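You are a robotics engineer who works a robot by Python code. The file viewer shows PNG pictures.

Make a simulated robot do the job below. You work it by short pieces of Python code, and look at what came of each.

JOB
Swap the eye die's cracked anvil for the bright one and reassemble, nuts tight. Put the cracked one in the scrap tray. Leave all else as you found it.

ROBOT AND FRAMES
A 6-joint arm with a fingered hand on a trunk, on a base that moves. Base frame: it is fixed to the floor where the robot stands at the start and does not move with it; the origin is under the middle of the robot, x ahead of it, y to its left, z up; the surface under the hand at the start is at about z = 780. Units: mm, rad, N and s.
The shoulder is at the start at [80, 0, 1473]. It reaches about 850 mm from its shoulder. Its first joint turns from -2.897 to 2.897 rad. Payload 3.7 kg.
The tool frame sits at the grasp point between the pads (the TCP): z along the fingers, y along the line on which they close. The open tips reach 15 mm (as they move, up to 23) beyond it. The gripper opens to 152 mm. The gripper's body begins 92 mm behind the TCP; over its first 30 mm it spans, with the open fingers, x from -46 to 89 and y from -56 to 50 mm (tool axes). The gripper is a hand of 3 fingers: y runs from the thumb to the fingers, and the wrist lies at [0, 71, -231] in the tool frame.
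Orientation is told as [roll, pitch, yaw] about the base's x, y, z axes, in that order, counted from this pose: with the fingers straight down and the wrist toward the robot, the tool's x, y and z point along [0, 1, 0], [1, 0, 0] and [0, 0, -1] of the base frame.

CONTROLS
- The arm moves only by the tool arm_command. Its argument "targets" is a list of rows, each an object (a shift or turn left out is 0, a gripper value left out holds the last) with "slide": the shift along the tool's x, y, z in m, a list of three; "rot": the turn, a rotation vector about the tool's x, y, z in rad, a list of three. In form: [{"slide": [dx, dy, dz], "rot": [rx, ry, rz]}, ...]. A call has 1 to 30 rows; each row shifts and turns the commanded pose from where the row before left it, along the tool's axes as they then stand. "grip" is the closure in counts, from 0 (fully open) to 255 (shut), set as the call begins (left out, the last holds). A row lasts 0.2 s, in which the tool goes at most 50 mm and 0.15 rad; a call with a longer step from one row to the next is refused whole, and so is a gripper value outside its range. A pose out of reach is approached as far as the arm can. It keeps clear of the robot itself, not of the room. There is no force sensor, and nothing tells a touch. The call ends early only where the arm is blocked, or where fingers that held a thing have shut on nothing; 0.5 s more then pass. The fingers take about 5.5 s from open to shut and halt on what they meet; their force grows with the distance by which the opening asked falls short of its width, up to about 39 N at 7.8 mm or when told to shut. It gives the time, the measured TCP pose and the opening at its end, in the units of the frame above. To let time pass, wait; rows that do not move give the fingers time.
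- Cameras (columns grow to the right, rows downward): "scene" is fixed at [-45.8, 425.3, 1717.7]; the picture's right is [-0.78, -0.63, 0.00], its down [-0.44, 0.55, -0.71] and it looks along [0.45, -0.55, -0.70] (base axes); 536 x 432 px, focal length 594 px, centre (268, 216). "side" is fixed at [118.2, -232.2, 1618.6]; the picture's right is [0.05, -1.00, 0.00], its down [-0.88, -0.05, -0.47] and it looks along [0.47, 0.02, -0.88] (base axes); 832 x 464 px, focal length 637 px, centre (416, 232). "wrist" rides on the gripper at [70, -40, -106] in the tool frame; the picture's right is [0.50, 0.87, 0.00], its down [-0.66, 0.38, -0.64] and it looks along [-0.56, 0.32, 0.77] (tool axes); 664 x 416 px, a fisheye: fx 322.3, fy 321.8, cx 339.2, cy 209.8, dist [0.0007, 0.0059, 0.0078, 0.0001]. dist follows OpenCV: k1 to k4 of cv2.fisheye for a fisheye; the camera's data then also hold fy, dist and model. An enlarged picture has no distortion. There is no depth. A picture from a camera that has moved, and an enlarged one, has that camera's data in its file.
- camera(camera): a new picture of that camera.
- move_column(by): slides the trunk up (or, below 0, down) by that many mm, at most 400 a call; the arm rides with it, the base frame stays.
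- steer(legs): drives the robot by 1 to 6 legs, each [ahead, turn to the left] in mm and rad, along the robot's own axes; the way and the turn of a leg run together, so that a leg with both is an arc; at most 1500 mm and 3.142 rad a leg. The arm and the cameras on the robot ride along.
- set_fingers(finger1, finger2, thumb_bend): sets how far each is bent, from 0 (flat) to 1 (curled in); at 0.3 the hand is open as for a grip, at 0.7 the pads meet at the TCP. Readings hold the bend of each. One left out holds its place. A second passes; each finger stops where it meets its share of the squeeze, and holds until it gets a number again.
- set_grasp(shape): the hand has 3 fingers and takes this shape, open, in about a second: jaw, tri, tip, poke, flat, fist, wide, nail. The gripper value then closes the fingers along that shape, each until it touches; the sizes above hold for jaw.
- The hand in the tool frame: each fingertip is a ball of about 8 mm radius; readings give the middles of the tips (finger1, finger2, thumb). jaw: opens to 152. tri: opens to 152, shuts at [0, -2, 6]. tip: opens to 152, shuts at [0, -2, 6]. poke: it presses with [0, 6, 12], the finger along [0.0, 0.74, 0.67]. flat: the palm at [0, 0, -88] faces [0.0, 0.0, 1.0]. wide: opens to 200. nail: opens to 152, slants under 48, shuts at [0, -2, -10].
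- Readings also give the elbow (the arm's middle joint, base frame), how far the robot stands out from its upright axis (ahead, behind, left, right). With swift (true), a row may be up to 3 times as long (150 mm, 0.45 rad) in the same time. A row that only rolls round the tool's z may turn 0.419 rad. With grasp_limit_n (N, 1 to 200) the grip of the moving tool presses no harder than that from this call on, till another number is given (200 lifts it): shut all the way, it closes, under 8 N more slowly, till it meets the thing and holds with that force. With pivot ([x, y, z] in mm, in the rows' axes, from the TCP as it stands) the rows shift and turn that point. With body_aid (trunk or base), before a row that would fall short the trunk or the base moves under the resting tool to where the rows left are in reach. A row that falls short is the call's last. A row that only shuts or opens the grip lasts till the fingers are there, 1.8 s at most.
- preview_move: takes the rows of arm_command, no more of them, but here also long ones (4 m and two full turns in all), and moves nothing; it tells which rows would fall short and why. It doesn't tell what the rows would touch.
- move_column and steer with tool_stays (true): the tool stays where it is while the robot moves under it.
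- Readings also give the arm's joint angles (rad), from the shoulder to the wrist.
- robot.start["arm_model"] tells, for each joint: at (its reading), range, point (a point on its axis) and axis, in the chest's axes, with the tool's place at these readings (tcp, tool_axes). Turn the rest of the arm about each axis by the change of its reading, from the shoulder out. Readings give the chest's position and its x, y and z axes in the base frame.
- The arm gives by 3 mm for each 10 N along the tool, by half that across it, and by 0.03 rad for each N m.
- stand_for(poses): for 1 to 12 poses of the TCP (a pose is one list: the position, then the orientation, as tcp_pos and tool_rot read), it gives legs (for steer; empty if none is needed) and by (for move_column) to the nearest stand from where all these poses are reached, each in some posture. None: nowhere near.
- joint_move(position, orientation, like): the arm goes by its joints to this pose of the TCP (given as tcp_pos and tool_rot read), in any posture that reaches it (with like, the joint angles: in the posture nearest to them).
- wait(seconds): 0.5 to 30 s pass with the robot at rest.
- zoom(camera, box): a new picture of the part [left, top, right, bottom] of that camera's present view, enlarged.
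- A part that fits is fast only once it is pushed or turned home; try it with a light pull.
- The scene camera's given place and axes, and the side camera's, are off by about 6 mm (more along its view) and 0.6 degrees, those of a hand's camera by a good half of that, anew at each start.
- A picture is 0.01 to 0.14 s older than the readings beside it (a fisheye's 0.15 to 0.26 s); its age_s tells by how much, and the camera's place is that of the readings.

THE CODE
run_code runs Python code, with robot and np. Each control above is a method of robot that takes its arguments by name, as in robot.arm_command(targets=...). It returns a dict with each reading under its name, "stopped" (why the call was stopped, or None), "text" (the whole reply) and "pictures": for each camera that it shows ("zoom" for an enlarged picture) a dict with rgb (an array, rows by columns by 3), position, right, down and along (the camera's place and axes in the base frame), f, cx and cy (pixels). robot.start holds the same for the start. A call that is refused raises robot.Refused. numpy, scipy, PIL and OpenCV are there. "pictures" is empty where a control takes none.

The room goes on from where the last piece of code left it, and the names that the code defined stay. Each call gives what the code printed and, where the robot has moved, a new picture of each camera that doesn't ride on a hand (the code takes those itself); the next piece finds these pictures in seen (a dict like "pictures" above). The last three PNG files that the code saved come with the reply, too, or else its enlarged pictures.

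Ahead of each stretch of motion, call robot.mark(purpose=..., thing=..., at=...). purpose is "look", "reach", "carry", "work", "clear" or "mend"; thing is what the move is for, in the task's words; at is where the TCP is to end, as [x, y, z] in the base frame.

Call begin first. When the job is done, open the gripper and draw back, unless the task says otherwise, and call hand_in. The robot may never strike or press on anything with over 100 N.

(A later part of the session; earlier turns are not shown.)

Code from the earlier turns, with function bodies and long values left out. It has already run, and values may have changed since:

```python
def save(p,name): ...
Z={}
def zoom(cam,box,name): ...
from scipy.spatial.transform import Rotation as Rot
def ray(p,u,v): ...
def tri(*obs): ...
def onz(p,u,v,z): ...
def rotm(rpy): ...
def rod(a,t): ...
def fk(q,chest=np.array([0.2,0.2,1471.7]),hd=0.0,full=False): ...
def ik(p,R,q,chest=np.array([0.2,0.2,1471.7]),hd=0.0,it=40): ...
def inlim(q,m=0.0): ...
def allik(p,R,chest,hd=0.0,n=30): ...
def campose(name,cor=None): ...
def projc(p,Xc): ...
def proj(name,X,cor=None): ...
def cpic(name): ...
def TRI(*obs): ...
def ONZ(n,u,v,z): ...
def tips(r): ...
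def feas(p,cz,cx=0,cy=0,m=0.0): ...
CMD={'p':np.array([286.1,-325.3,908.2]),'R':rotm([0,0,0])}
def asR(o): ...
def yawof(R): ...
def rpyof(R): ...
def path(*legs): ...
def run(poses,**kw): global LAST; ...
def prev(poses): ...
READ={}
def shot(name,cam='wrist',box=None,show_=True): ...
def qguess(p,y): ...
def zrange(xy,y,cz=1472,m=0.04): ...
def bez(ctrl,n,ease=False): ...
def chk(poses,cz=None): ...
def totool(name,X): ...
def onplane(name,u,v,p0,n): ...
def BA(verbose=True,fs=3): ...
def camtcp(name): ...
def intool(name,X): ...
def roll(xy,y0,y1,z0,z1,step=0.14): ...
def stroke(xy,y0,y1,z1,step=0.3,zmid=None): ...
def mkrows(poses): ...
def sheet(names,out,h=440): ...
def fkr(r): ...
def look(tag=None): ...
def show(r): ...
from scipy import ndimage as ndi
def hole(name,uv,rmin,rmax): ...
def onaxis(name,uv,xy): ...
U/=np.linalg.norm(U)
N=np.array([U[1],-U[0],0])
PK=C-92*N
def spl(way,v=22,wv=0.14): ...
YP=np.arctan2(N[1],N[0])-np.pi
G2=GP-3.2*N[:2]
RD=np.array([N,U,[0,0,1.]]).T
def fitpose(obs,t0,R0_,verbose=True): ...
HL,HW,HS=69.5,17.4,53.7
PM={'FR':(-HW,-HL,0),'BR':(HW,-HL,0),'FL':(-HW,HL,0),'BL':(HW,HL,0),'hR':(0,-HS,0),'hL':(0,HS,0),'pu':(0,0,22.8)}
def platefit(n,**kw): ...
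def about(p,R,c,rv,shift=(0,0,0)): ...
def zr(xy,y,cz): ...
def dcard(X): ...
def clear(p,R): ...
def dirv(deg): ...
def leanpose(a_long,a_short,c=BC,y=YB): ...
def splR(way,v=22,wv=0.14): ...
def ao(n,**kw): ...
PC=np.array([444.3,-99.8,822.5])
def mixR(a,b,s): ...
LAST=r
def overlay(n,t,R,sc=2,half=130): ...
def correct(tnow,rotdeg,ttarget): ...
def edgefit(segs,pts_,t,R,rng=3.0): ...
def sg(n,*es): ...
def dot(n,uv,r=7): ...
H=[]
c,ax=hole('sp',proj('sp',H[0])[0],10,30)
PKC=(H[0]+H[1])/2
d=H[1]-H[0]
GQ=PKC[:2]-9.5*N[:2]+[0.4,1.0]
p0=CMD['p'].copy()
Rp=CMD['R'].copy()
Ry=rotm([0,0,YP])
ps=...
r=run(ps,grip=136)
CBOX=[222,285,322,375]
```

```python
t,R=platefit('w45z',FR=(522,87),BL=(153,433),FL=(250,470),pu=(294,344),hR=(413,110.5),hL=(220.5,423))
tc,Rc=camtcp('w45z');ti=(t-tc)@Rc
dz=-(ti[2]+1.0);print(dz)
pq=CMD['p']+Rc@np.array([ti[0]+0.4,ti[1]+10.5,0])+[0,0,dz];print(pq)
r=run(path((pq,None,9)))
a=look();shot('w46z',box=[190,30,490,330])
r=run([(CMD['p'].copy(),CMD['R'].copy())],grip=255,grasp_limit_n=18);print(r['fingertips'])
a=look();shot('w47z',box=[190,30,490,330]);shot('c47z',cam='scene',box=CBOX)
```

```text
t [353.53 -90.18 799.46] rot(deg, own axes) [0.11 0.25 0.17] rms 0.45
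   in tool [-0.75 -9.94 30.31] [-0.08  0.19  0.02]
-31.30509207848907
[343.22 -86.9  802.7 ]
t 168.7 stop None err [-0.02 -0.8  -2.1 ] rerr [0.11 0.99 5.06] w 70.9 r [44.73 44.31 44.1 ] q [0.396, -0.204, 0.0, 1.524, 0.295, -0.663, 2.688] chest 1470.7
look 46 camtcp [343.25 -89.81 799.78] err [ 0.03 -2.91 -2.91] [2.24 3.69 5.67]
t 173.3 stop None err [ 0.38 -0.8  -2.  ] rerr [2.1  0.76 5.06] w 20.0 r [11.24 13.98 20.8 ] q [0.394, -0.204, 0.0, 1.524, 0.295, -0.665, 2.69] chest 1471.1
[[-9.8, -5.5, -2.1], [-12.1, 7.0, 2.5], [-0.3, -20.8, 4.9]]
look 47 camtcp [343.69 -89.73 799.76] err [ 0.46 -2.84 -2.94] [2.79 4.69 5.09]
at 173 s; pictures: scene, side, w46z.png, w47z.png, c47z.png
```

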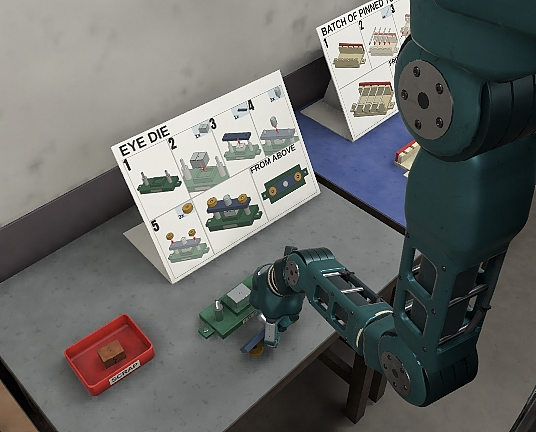

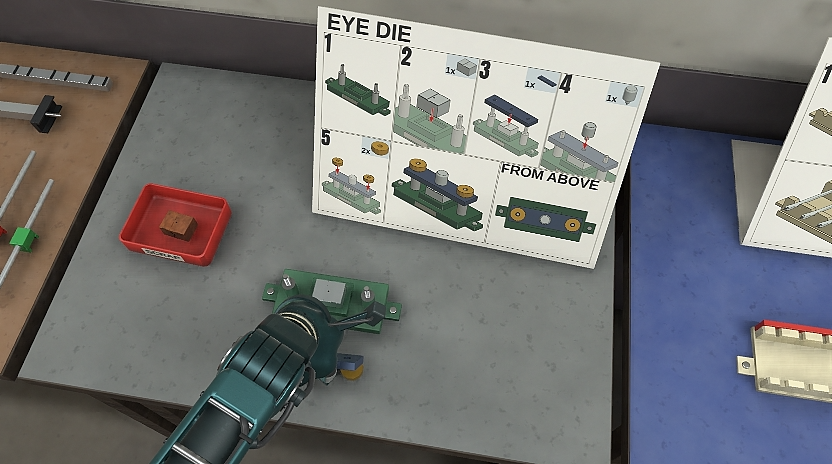

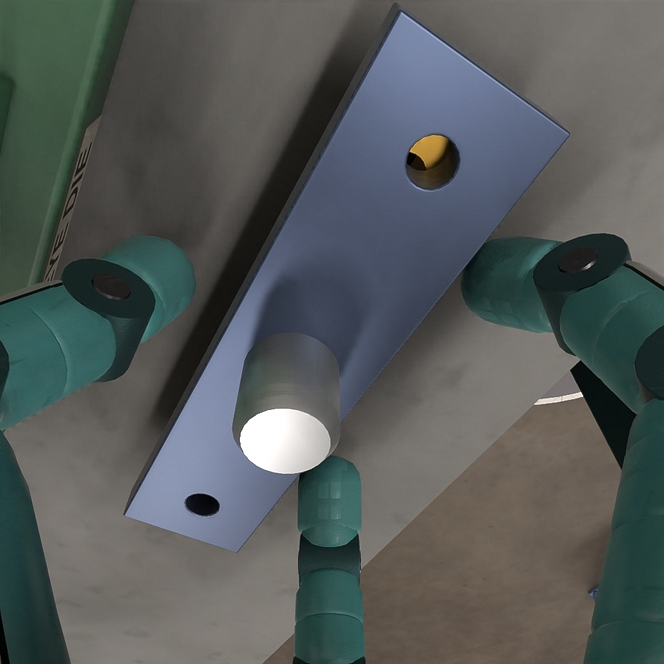

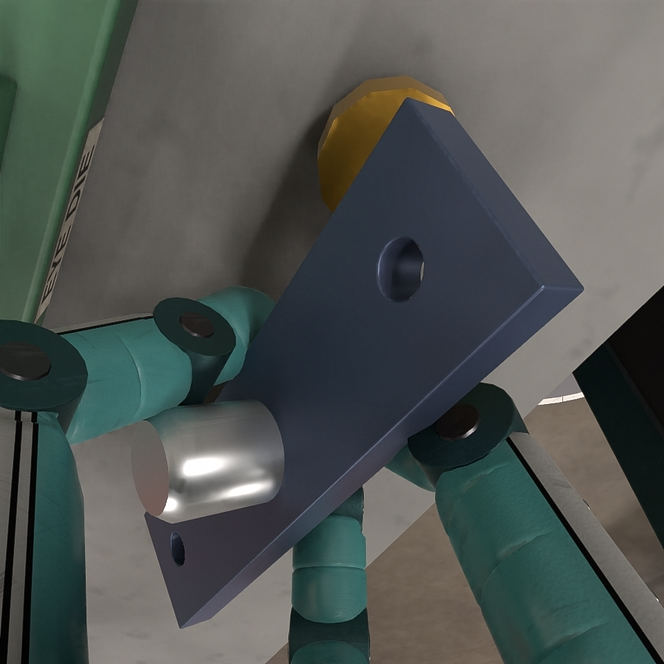

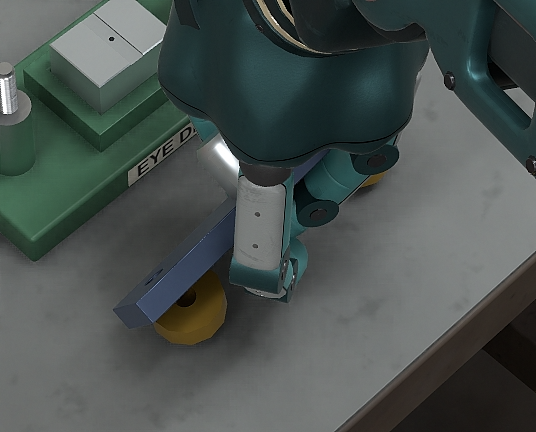

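```python
print(LAST['text'])
PM.update({'FRb':(-HW,-HL,-10),'BRb':(HW,-HL,-10),'FLb':(-HW,HL,-10),'BLb':(HW,HL,-10)})
def platefit(n,R_=None,**kw):
    t,R=fitpose([(n,PM[k],uv) for k,uv in kw.items()],READ[n][0]+10*N,RD if R_ is None else R_);tc,Rc=camtcp(n)
    print('   in tool',(t-tc)@Rc,np.degrees(Rot.from_matrix((rotm([0,0,YP]).T@RD).T@(Rc.T@R)).as_rotvec()));return t,R
t46,R46=platefit('w46z',FR=(570,133),BR=(401,10),BL=(124,514),FL=(238,552),pu=(286,440),hR=(432.5,162),hL=(202,504.5))
Rg=RD@Rot.from_rotvec([0,0.9,0]).as_matrix()
t47,R47=platefit('w47z',Rg,FR=(543,287),BR=(408,97),FRb=(584,289),BRb=(450,111),BL=(145,516),FL=(182,628),pu=(149.5,467),hR=(401,269),hL=(178,549))
for k in ('BRb','BLb','BR','BL','FRb','FLb','pu'): print(k,R46.T@(t47+R47@np.array(PM[k])-t46))
tc,Rc=camtcp('w47z')
for x in tc+np.array(LAST['fingertips'])@Rc.T: print('tip in plate',R47.T@(x-t47),'in parked frame',R46.T@(x-t46))
shot('w47a',box=[150,60,450,400]);shot('c47a',cam='scene',box=[225,295,315,367]);shot('s47a',cam='side',box=[270,320,410,400])
```

```text
clock: 173.3
tcp_pos: [343.6, -87.7, 800.7]
tool_rot: [-0.002, -0.001, 3.029]
grip_width: 20.0
shape: jaw
bend: [0.78, 0.68, 0.61]
fingertips: [[-9.8, -5.5, -2.1], [-12.1, 7.0, 2.5], [-0.3, -20.8, 4.9]]
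joint angles: [0.394, -0.204, 0.0, 1.524, 0.295, -0.665, 2.69]
elbow: [47.9, 12.1, 1131.6]
joints allow a turn about the tool's z of: [0.0, -5.934]
trunk travel left (down, up): [-832.0, 8.0]
robot x, y, heading: [3.4, 0.9, 0.001]
stands out: [414.0, 268.0, 304.0, 304.0]
chest position: [0.7, 0.6, 1471.1]
chest axes: [[1.0, 0.0, -0.0004], [0.0, 1.0, 0.0001], [0.0004, -0.0001, 1.0]]
t [353.27 -90.17 803.32] rot(deg, own axes) [0.21 0.28 0.33] rms 0.73
   in tool [-0.77 -9.98 -3.58] [0.11 0.06 0.  ]
t [357.58 -82.05 823.13] rot(deg, own axes) [-6.45  5.29 -6.85] rms 1.35
   in tool [ -9.24 -12.82 -23.41] [-9.12 56.47 -3.85]
BRb [  5.56 -63.22  11.55]
BLb [  3.5   73.85 -11.49]
BR [ 13.9  -62.18  16.97]
BL [11.84 74.88 -6.07]
FRb [-13.63 -58.68  40.23]
FLb [-15.69  78.38  17.19]
pu [22.3  10.98 32.14]
tip in plate [ 13.46   4.16 -17.6 ] in parked frame [-4.04  9.15 -1.53]
tip in plate [ 10.06   7.38 -30.28] in parked frame [-16.54  11.45  -6.13]
tip in plate [28.89 -4.29 -9.61] in parked frame [11.25 -0.37 -8.51]
at 173 s; pictures: w47a.png, c47a.png, s47a.png
```

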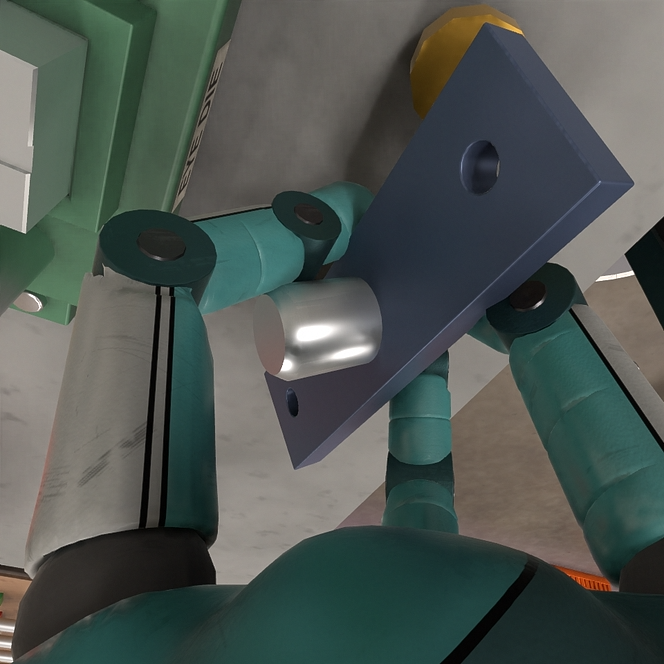

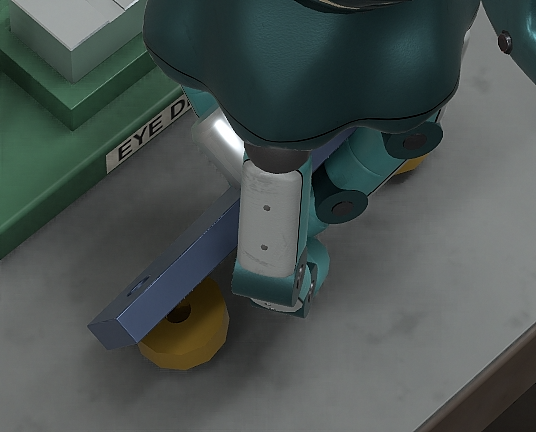

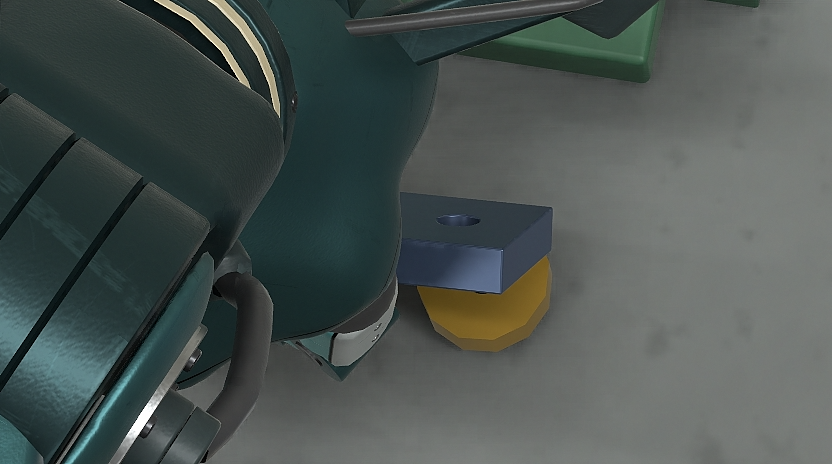

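```python
robot.mark(purpose='mend',thing='plate with the punch',at=list(CMD['p']+4*N+[0,0,2]))
r=run(path((CMD['p']+4*N+[0,0,2],None,1.5)))
def fingers(f1,f2,th):
    global LAST
    kw={k:v for k,v in (('finger1',f1),('finger2',f2),('thumb_bend',th)) if v is not None}
    b=robot.set_fingers(**kw);LAST=b;show(b);print(b['fingertips'],b['bend'])
def plook():
    a=look();shot(f'w{a}z',box=[190,30,490,330]);shot(f'c{a}a',cam='scene',box=[225,295,315,367]);shot(f's{a}a',cam='side',box=[270,320,410,400])
fingers(0.72,0.66,0.595);plook()
```

```text
t 174.5 stop None err [-0.9  -1.83 -1.8 ] rerr [0.23 1.99 5.06] w 17.4 r [11.8  13.94 20.8 ] q [0.391, -0.199, 0.0, 1.529, 0.284, -0.675, 2.702] chest 1471.1
t 175.9 stop None err [ 0.5  -1.23 -1.2 ] rerr [-0.23 -1.99  4.06] w 12.6 r [ 1.24 16.4  27.2 ] q [0.391, -0.199, 0.0, 1.536, 0.286, -0.675, 2.7] chest 1471.1
[[1.2, 0.3, 7.3], [-14.2, 8.2, 6.3], [0.2, -27.2, 6.1]] [0.72, 0.65, 0.61]
look 48 camtcp [348.27 -90.56 803.62] err [ 1.08 -3.2  -1.08] [1.32 0.58 4.38]
at 176 s; pictures: scene, side, w48z.png, c48a.png, s48a.png
```

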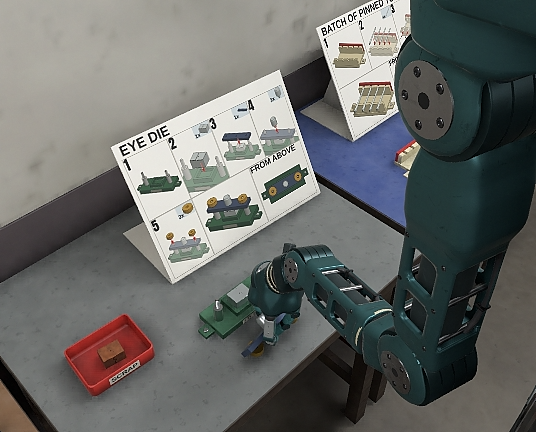

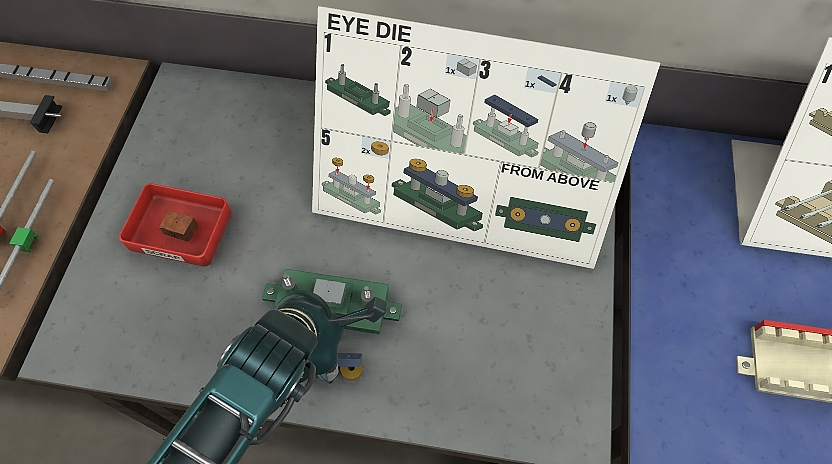

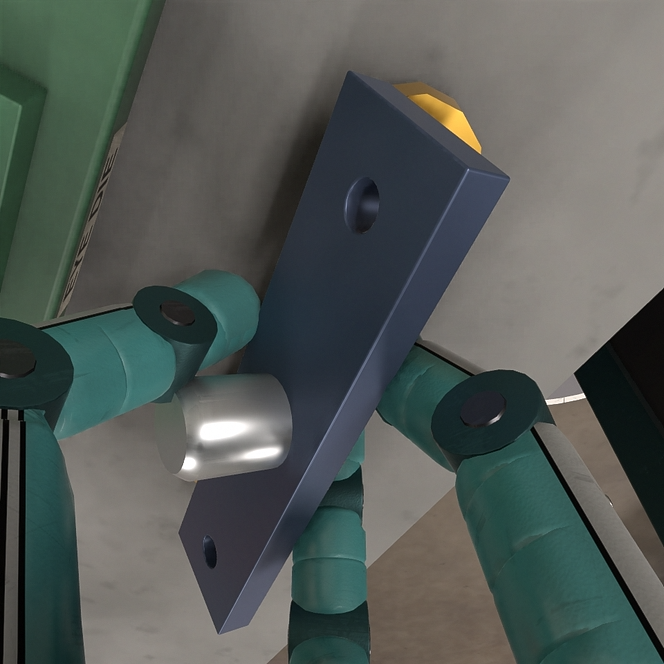

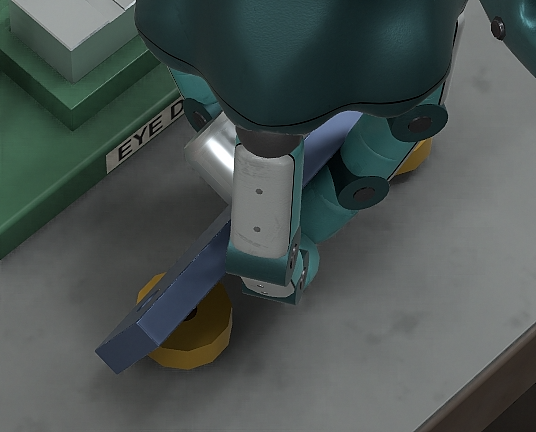

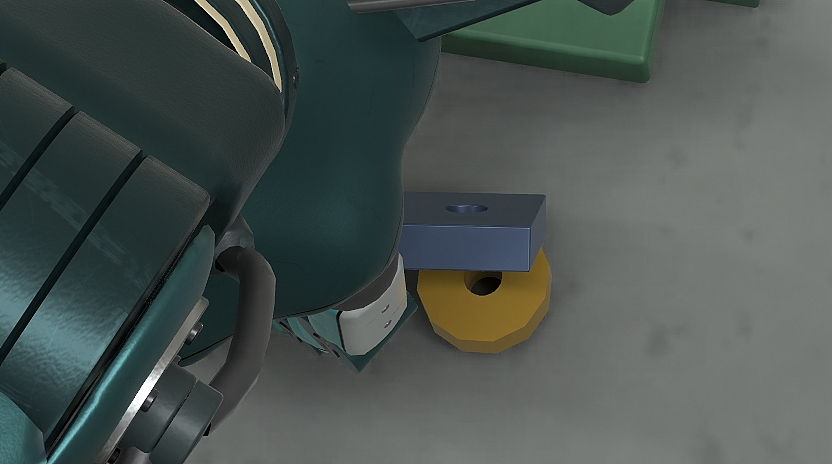

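```python
def pstate(n,Rg,**kw):
    t,R=platefit(n,Rg,**kw)
    print('roll',np.degrees(np.arctan2((R46.T@R)[0,2],(R46.T@R)[2,2])).round(1),'centre',R46.T@(t+R@[0,0,-5]-t46))
    for k in ('BRb','BLb','FRb','FLb','pu'): print(k,R46.T@(t+R@np.array(PM[k])-t46))
    tc,Rc=camtcp(n);print('tcp',R46.T@(tc-t46))
    for x in tc+np.array(READ[n][2]['fingertips'])@Rc.T: print('tip in plate',R.T@(x-t),'in parked frame',R46.T@(x-t46))
    return t,R
t48,R48=pstate('w48z',Rg,FR=(468,169),BR=(349,70),FRb=(511,178),BL=(178,533),FL=(218,634),FLb=(248,626),hR=(362,205),hL=(209.5,551))
print('nuts',R46.T@(ONZ('s48a',483,280,795.3)-PKC),R46.T@(ONZ('c48a',183,308,795.9)-PKC))
```

```text
t [360.01 -81.05 814.85] rot(deg, own axes) [-7.05  8.53  5.01] rms 0.85
   in tool [-10.8  -10.57 -11.23] [-4.3  59.96  7.66]
roll 59.6 centre [1.34 9.23 9.01]
BRb [ 15.76 -58.92  -8.47]
BLb [-4.33 78.62 -8.63]
FRb [ -1.54 -61.41  21.62]
FLb [-21.63  76.13  21.46]
pu [25.13 12.72 22.97]
tcp [-4.92 -0.95  0.27]
tip in plate [  9.8  -10.31 -20.07] in parked frame [-5.19 -2.17 -7.03]
tip in plate [  6.18   6.07 -24.42] in parked frame [-13.07  13.24  -6.1 ]
tip in plate [ 22.4  -13.34   4.23] in parked frame [22.31 -1.2  -5.71]
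nuts [  1.51 -47.43  -9.82] [-2.41 48.64 -9.59]
at 176 s; pictures: none, as the robot has not moved
```

```python
fingers(0.62,0.62,None)
fingers(0.51,0.51,0.55);plook()
```

```text
t 178.1 stop None err [-0.5  -1.43 -1.3 ] rerr [0.34 2.98 7.06] w 24.6 r [18.04 21.57 26.81] q [0.391, -0.199, 0.0, 1.529, 0.288, -0.674, 2.698] chest 1471.3
[[15.8, 8.7, 9.8], [-18.5, 11.1, 7.7], [-0.6, -26.8, 3.9]] [0.63, 0.63, 0.59]
t 179.4 stop None err [-0.7  -1.53 -1.4 ] rerr [0.34 2.98 7.06] w 49.5 r [38.37 50.32 36.8 ] q [0.391, -0.199, 0.0, 1.529, 0.29, -0.674, 2.695] chest 1471.3
[[33.5, 18.7, 7.3], [-43.5, 25.3, 6.3], [0.5, -36.8, 5.8]] [0.54, 0.48, 0.55]
look 49 camtcp [347.04 -89.84 801.14] err [-0.15 -2.47 -3.55] [2.77 1.24 5.2 ]
at 180 s; pictures: scene, side, w49z.png, c49a.png, s49a.png
```

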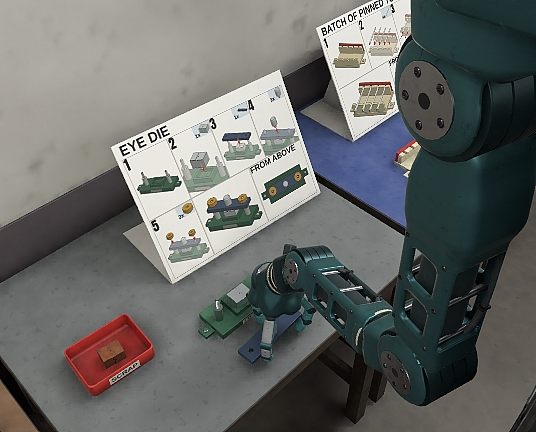

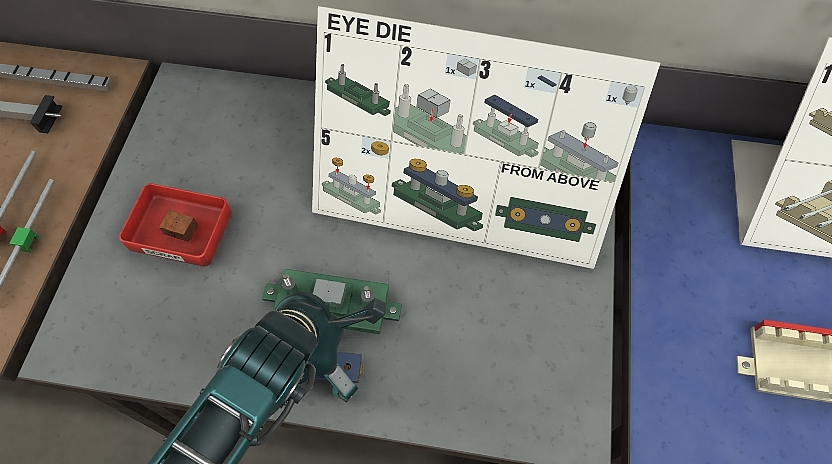

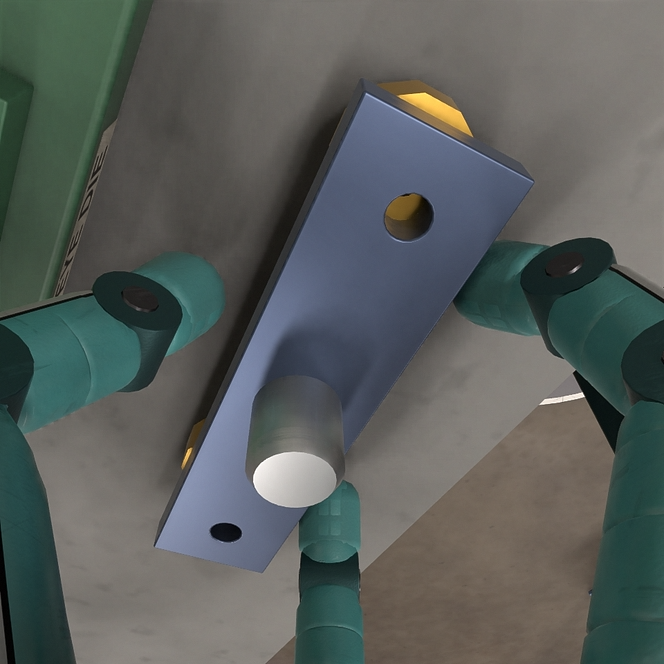

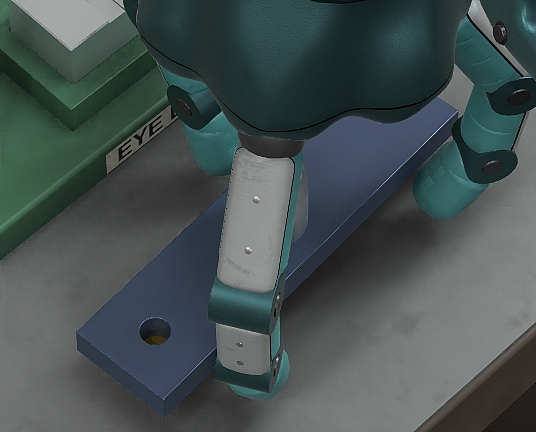

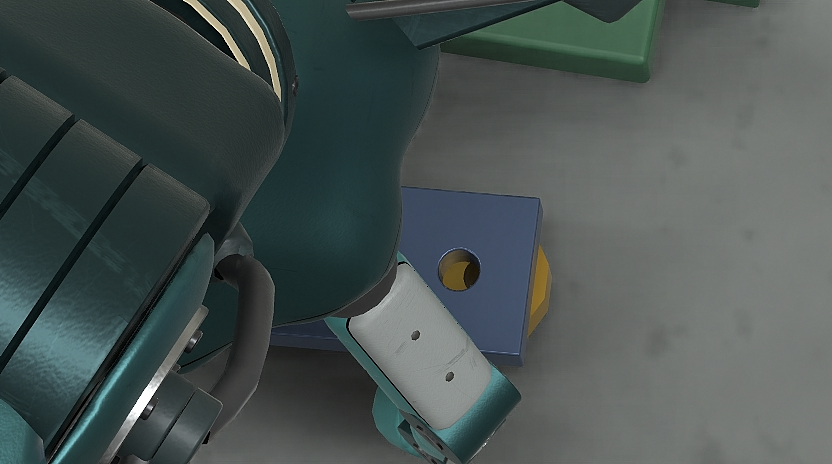

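```python
t49,R49=pstate('w49z',RD,FR=(534,181),BR=(364,93),BL=(155,546),FL=(263,573),pu=(294.5,479),hR=(409,216.5),hL=(225.5,532.5))
tf,Rf=fitpose([('c49a',PM['hL'],(155,331)),('c49a',PM['BL'],(75.5,332)),('c49a',PM['FL'],(164,400)),('c49a',PM['FR'],(459,111)),('s49a',PM['hR'],(459,269.5)),('s49a',PM['BR'],(540,198))],PKC,RD)
def inhand(n,t,R,Rref):
    tc,Rc=camtcp(n);return (t-tc)@Rc,np.degrees(Rot.from_matrix(Rref.T@(Rc.T@R)).as_rotvec())
for n,kw in (('w24z',dict(FR=(561,124),BR=(391,1),BL=(122,509),FL=(235,549),pu=(278,431))),('w26z',dict(FR=(551,118),BL=(113,501),FL=(224,548),pu=(257,421),hR=(412,143.5),hL=(189,495)))):
    t,R=platefit(n,**kw);tc,Rc=camtcp(n)
    for x in tc+np.array(READ[n][2]['fingertips'])@Rc.T: print('   tip in plate',R.T@(x-t))
```

```text
t [351.24 -78.72 803.18] rot(deg, own axes) [ 0.17 -1.17  5.09] rms 0.8
   in tool [-11.52  -2.92  -2.01] [ 0.02 -1.25  4.79]
roll -1.4 centre [-3.17 11.15 -5.2 ]
BRb [ 20.06 -56.67  -9.62]
BLb [ 8.53 81.85 -9.9 ]
FRb [-14.61 -59.55 -10.5 ]
FLb [-26.14  78.97 -10.77]
pu [-3.87 11.15 22.59]
tcp [-6.21 -0.38 -2.21]
tip in plate [-25.5  -43.06  -8.78] in parked frame [-24.9  -33.87  -9.54]
tip in plate [-25.62  34.22  -7.73] in parked frame [-31.47  43.13  -8.64]
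tip in plate [ 32.58 -14.81  -8.53] in parked frame [30.61 -0.9  -7.88]
t [350.94 -78.62 804.64] rot(deg, own axes) [-0.06 -1.03  4.18] rms 0.57
t [ 446.43 -100.17  838.04] rot(deg, own axes) [0.14 1.55 0.61] rms 0.58
   in tool [ -0.64 -11.37  -2.17] [0.37 1.46 0.3 ]
   tip in plate [-23.54 -21.05  -5.93]
   tip in plate [-22.45  20.13  -8.88]
   tip in plate [22.95 -0.11 -8.49]
t [356.68 -89.99 813.78] rot(deg, own axes) [0.23 5.79 0.14] rms 0.6
   in tool [ -0.56 -14.3   -1.89] [ 0.44  5.71 -0.04]
   tip in plate [-23.69 -18.12  -6.13]
   tip in plate [-23.42  17.07  -8.19]
   tip in plate [22.39 -0.5  -6.79]
at 180 s; pictures: none, as the robot has not moved
```

```python
tc,Rc=camtcp('w49z');ti=(t49-tc)@Rc
Y2=YP+np.radians(4.6);R2=rotm([0,0,Y2])
pq=CMD['p']+CMD['R']@np.array([ti[0],ti[1],0])-R2@np.array([-0.5,-9.5,0])+[0,0,3.0];print(pq)
robot.mark(purpose='mend',thing='plate with the punch',at=list(pq))
r=run(path((CMD['p']-4*N+[0,0,1.5],YP+0.02,5),(pq,Y2,4)),grip=134);print(r['fingertips'])
plook()
```

```text
[341.93 -76.41 807.7 ]
t 180.8 stop None err [-0.03 -1.49 -1.7 ] rerr [-2.03 -0.93  5.77] w 72.1 r [44.48 43.92 43.7 ] q [0.374, -0.222, 0.0, 1.564, 0.337, -0.703, 2.615] chest 1471.3
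[[38.6, 22.1, 6.6], [-37.9, 22.2, 6.5], [-0.2, -43.7, 6.1]]
look 50 camtcp [343.15 -78.01 805.67] err [ 1.21 -1.6  -2.03] [-0.69  3.14  4.99]
at 181 s; pictures: scene, side, w50z.png, c50a.png, s50a.png
```

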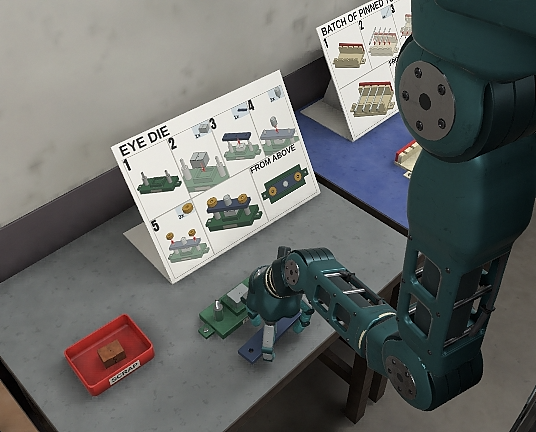

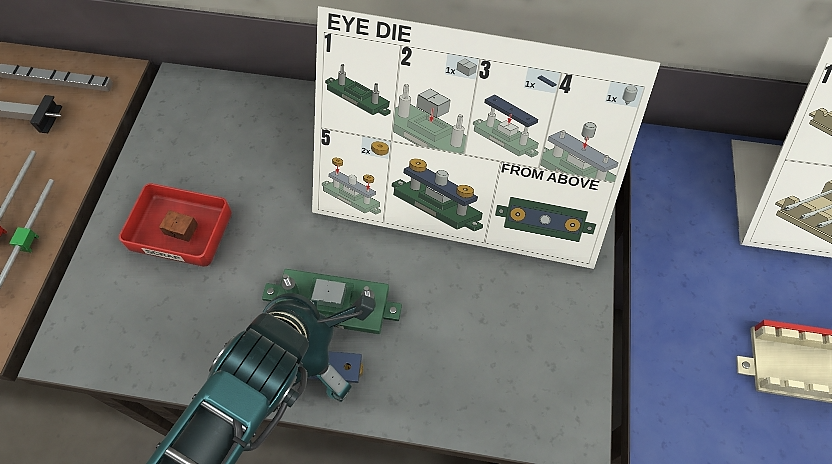

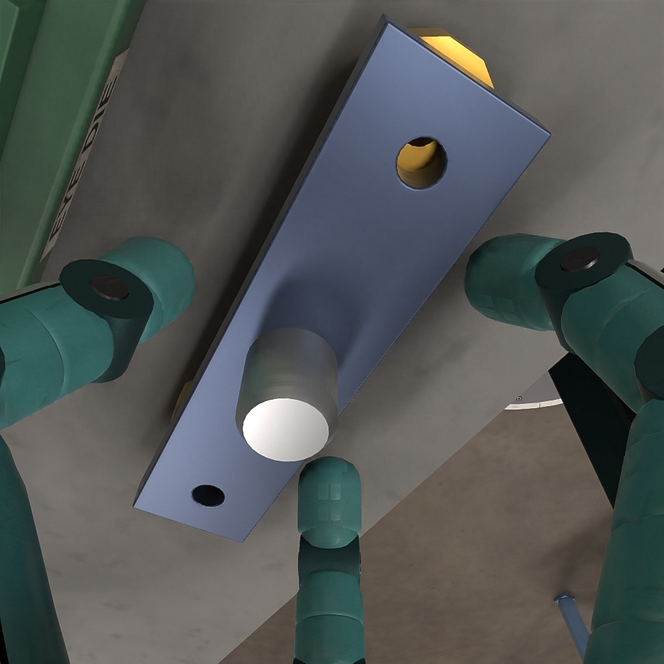

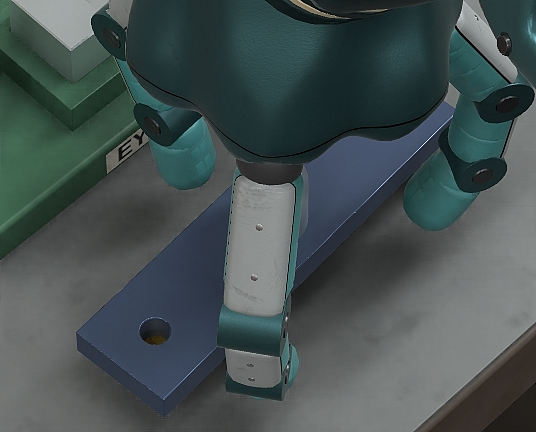

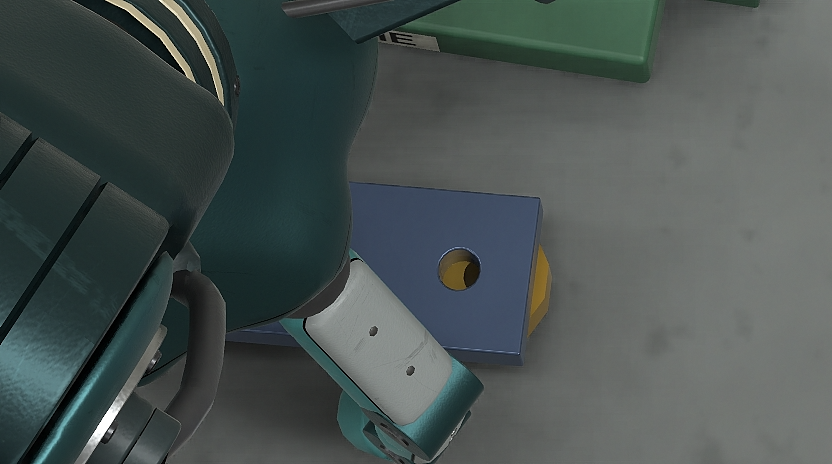

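```python
t50,R50=pstate('w50z',RD,FR=(551,133.5),BR=(387,22),BL=(133,506),FL=(244,542.5),pu=(285.5,429),hR=(421.5,163),hL=(208,495.5))
```

```text
t [352.29 -75.13 803.4 ] rot(deg, own axes) [0.1  0.65 5.83] rms 0.86
   in tool [-3.17 -9.05  2.24] [0.17 0.46 0.94]
roll 0.4 centre [-2.69 14.82 -4.99]
BRb [ 21.26 -52.71  -9.98]
BLb [  7.94  85.65 -10.23]
FRb [-13.38 -56.04  -9.75]
FLb [-26.7   82.32 -10.  ]
pu [-2.51 14.88 22.81]
tcp [-11.43  10.96   2.25]
tip in plate [-31.8  -41.27  -4.49] in parked frame [-30.38 -29.31  -4.2 ]
tip in plate [-30.64  35.23  -4.62] in parked frame [-36.56  46.94  -4.47]
tip in plate [34.63 -3.55 -3.57] in parked frame [32.13 14.6  -3.79]
at 181 s; pictures: none, as the robot has not moved
```

```python
robot.mark(purpose='reach',thing='plate with the punch',at=list(CMD['p']))
r=run([(CMD['p'].copy(),CMD['R'].copy())],grip=192,grasp_limit_n=15);print(r['fingertips'])
plook()
```

```text
t 182.1 stop None err [-1.33 -1.89 -1.  ] rerr [0.03 1.   5.78] w 47.8 r [23.84 24.84 34.2 ] q [0.375, -0.223, 0.0, 1.564, 0.339, -0.703, 2.613] chest 1471.3
[[20.6, 12.0, 3.8], [-21.8, 11.9, 4.9], [0.3, -34.2, 6.5]]
look 51 camtcp [342.03 -79.14 805.78] err [ 0.1  -2.73 -1.91] [0.18 1.82 2.96]
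at 182 s; pictures: scene, side, w51z.png, c51a.png, s51a.png
```

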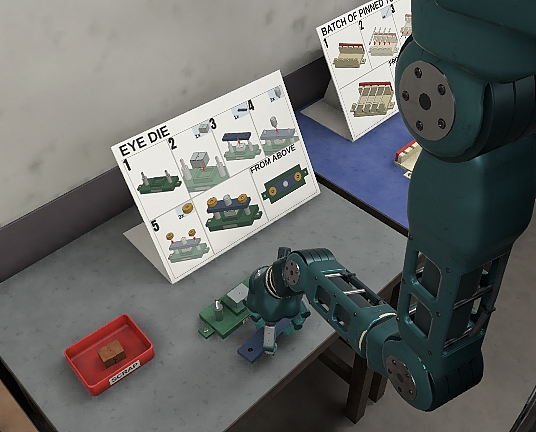

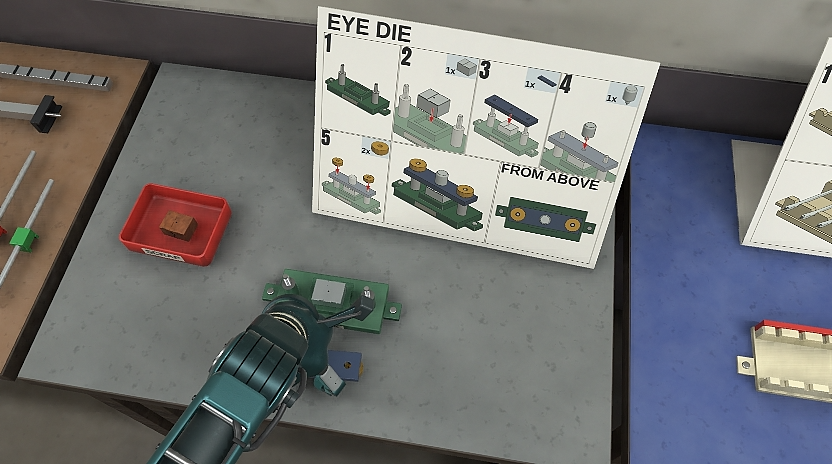

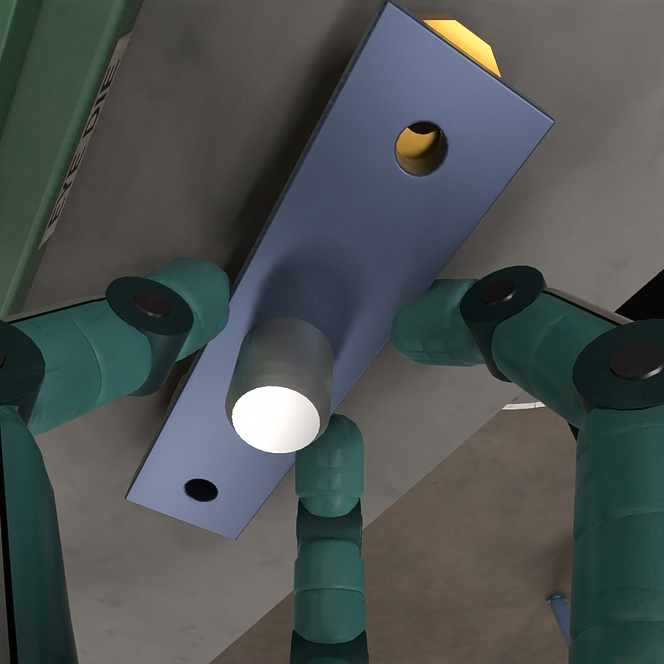

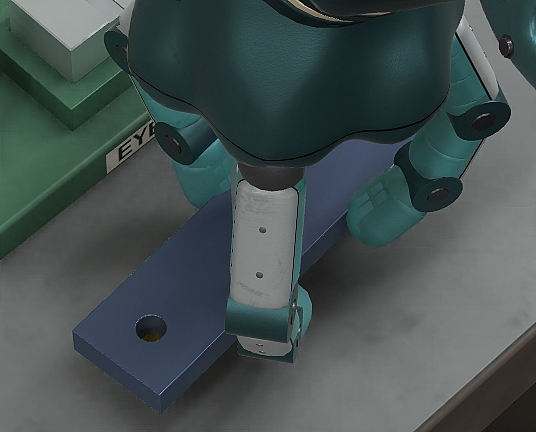

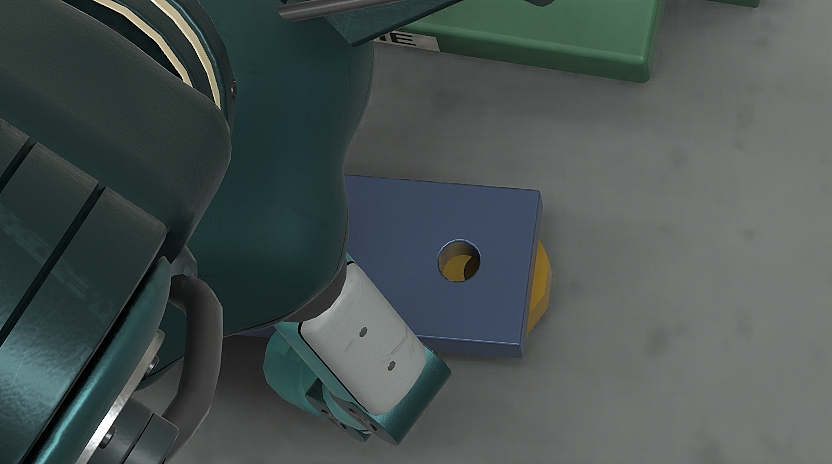

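```python
t51,R51=platefit('w51z',RD,FR=(555,122),BR=(389,1),BL=(125,498),FL=(236,540),pu=(276,420),hR=(421.5,148),hL=(201,490))
tc,Rc=camtcp('w51z');ti=(t51-tc)@Rc
G4=G2-(rotm([0,0,YP])@(ti-[-0.34,-12,0]))[:2]+[0,0.8];print(G4)
robot.mark(purpose='carry',thing='plate with the punch',at=[*G4,841])
p0=CMD['p'].copy()
r=run(path((p0+[0,0,14],None,5)));print(r['fingertips']);plook()
```

```text
t [353.45 -78.58 804.42] rot(deg, own axes) [0.04 2.74 4.96] rms 0.76
   in tool [ -0.95 -11.4    1.34] [0.15 2.63 0.19]
[434.9  -98.19]
t 183.2 stop None err [-0.83 -1.99 -1.1 ] rerr [0.1  3.   4.78] w 45.3 r [21.04 21.46 36.  ] q [0.377, -0.237, 0.0, 1.634, 0.319, -0.756, 2.637] chest 1471.7
[[18.4, 10.2, 3.0], [-18.6, 10.7, 3.3], [0.1, -36.0, 7.3]]
look 52 camtcp [341.34 -78.44 820.61] err [-0.59 -2.04 -1.08] [-0.27  3.51  4.45]
at 183 s; pictures: scene, side, w52z.png, c52a.png, s52a.png
```

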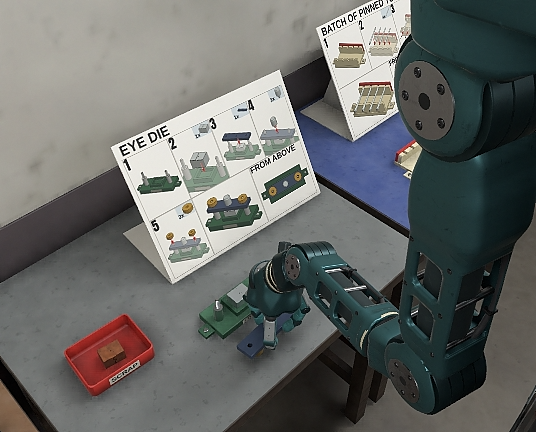

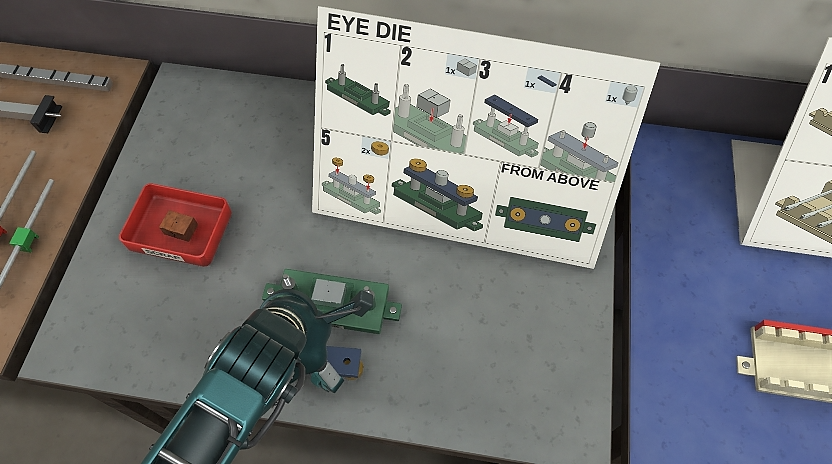

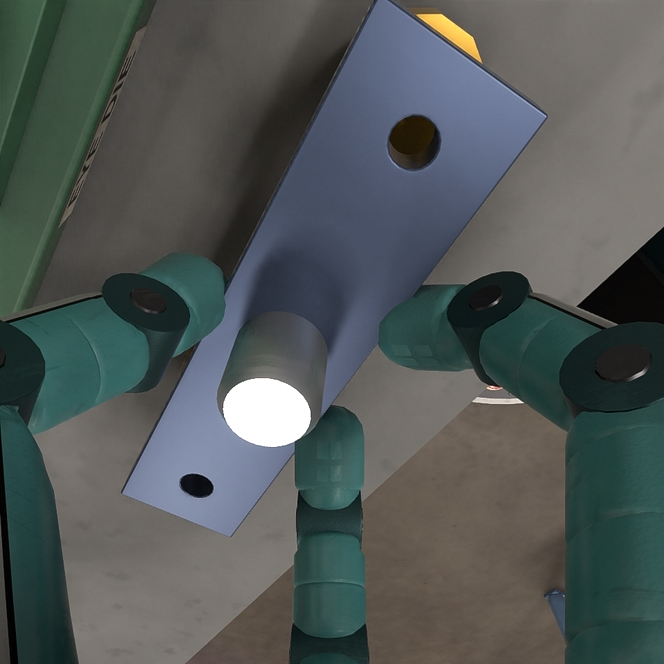

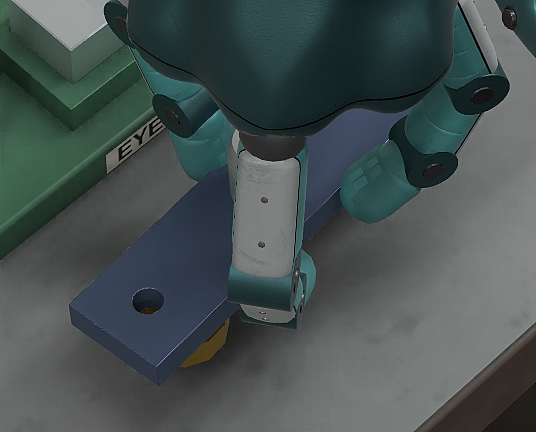

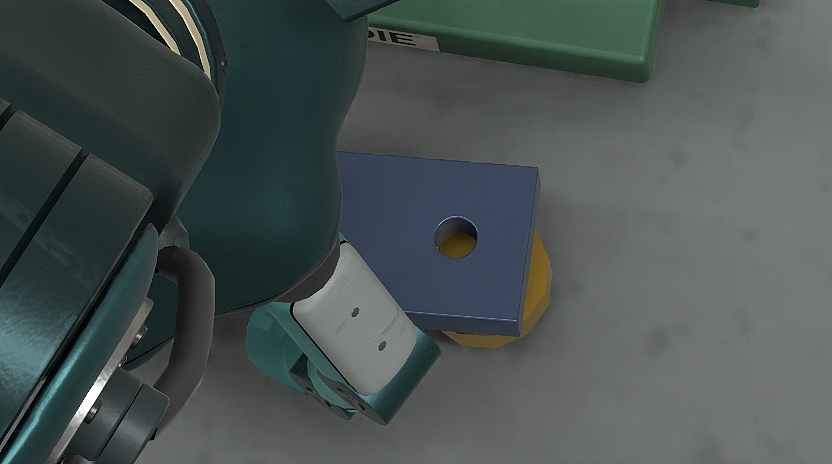

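```python
t52,R52=platefit('w52z',RD,FR=(548,116),BL=(121,492),FL=(231,537),pu=(266,412),hR=(414,142),hL=(196.5,485.5))
tc,Rc=camtcp('w52z');ti=(t52-tc)@Rc;Ri=Rc.T@R52@Rot.from_rotvec(np.radians([-0.1,-0.4,-0.3])).as_matrix()
RP=RD@Ri.T;CC=np.array([444.6,-99.8,837.3]);PP=CC-RP@ti+[0.2,1.7,2.0];print(PP,np.degrees(rpyof(RP)))
p0=CMD['p'].copy();Rp=CMD['R'].copy()
ps=splR([(p0+[6,-1,28],mixR(Rp,RP,0.3)),([385,-88,876],mixR(Rp,RP,0.8)),(PP+[-8,1,38],RP),(PP+[0,0,31],RP)],v=14);chk(ps);prev(ps)
r=run(ps);print(r['fingertips'])
def dlook():
    a=look();shot(f'w{a}z',box=[190,30,490,330]);shot(f'c{a}a',cam='scene',box=[190,250,290,330]);shot(f's{a}a',cam='side',box=[262,250,402,328])
dlook()
```

```text
t [354.37 -78.02 818.29] rot(deg, own axes) [-0.08  4.73  4.96] rms 0.68
   in tool [ -0.85 -13.01   2.28] [0.15 4.53 0.11]
[431.65 -97.45 840.64] [  0.04   4.13 173.45]
########## end [ 0.32 -0.05  0.    1.63  0.19 -0.83  2.86] min q4 1.63 min q6 -0.87 max|q7| 2.86 maxstep 12.8 mm 0.017 rad
every row is in reach
fingertips at the last pose, as now bent (base frame): [[419.0, -116.0, 867.0], [423.0, -79.0, 867.0], [468.0, -103.0, 866.0]]
t 185.8 stop None err [ 0.95 -2.25 -0.74] rerr [ 0.63 -1.05  2.85] w 45.3 r [21.04 21.46 36.  ] q [0.326, -0.052, 0.0, 1.634, 0.201, -0.831, 2.85] chest 1471.7
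[[18.4, 10.2, 3.0], [-18.6, 10.7, 3.3], [0.1, -36.0, 7.3]]
look 53 camtcp [432.26 -99.94 871.69] err [ 0.61 -2.49  0.05] [ 2.41 -0.69  2.93]
at 186 s; pictures: scene, side, w53z.png, c53a.png, s53a.png
```

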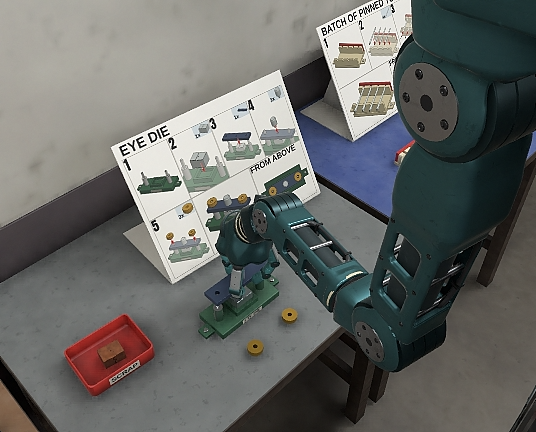

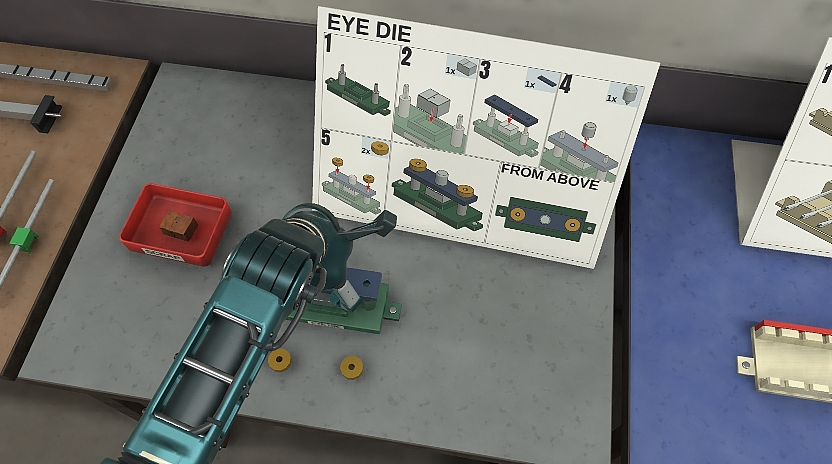

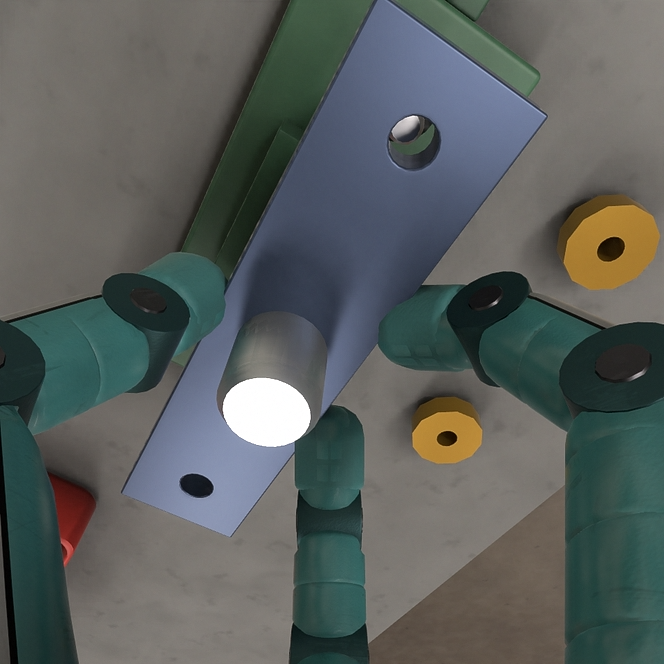

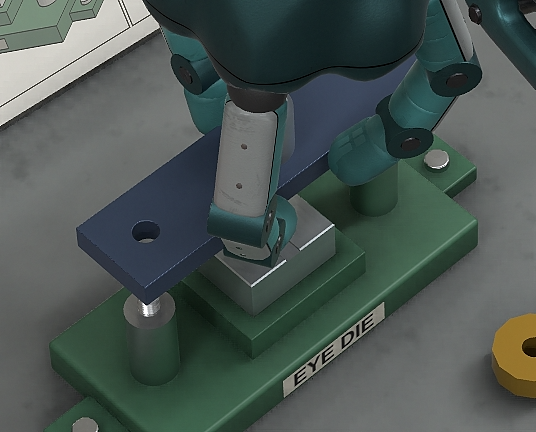

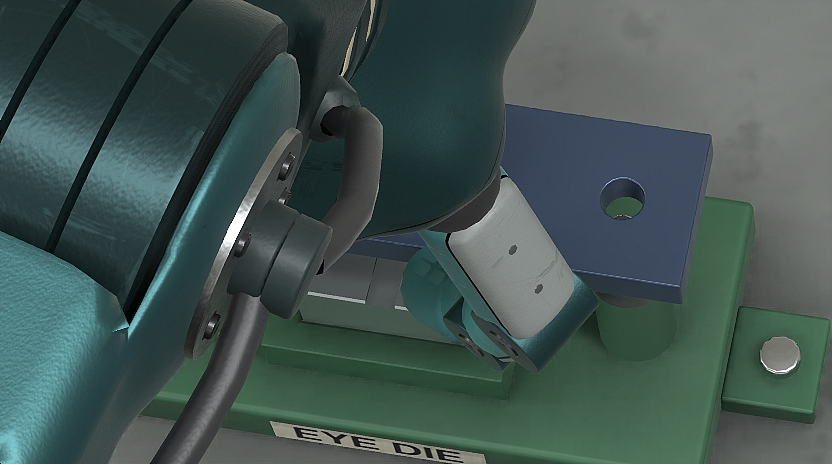

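```python
SL_=TRI(('s26a',138,126),('c26a',161,187))[0];SR_=TRI(('s26a',622,199),('c41z',383,60))[0];print('studs',SL_,SR_)
tf,Rf=fitpose([('c53a',PM['hL'],(146,231.5)),('c53a',PM['BL'],(76.5,228)),('c53a',PM['FL'],(144,289)),('s53a',PM['hR'],(622.5,198.5)),('s53a',PM['BR'],(711.5,134)),('s53a',PM['FR'],(681,288))],CC,RD)
for k,S in (('hL',SL_),('hR',SR_)): print(k,tf+Rf@(np.array(PM[k])-[0,0,10])-S)
tw,Rw=platefit('w53z',RD,FR=(548,116),BL=(121,492),FL=(231,537),pu=(266,412),hR=(414,142),hL=(196.5,485.5))
hb=tw+Rw@(np.array(PM['hR'])-[0,0,10]);print('wrist: hole - stud',hb-ONZ('w53z',404,125,hb[2]-(tf[2]-10-851.6)))
```

```text
studs [450.69 -46.46 851.76] [ 438.28 -153.14  851.36]
t [ 444.18 -101.31  868.26] rot(deg, own axes) [ 0.22 -2.64 -0.18] rms 0.48
hL [ 0.43 -1.55  6.72]
hR [-0.1  -1.49  6.7 ]
t [ 445.41 -100.55  870.36] rot(deg, own axes) [0.24 0.38 0.47] rms 0.68
   in tool [ -0.85 -13.01   2.28] [0.15 4.53 0.11]
wrist: hole - stud [-0.92 -1.19  6.66]
at 186 s; pictures: none, as the robot has not moved
```

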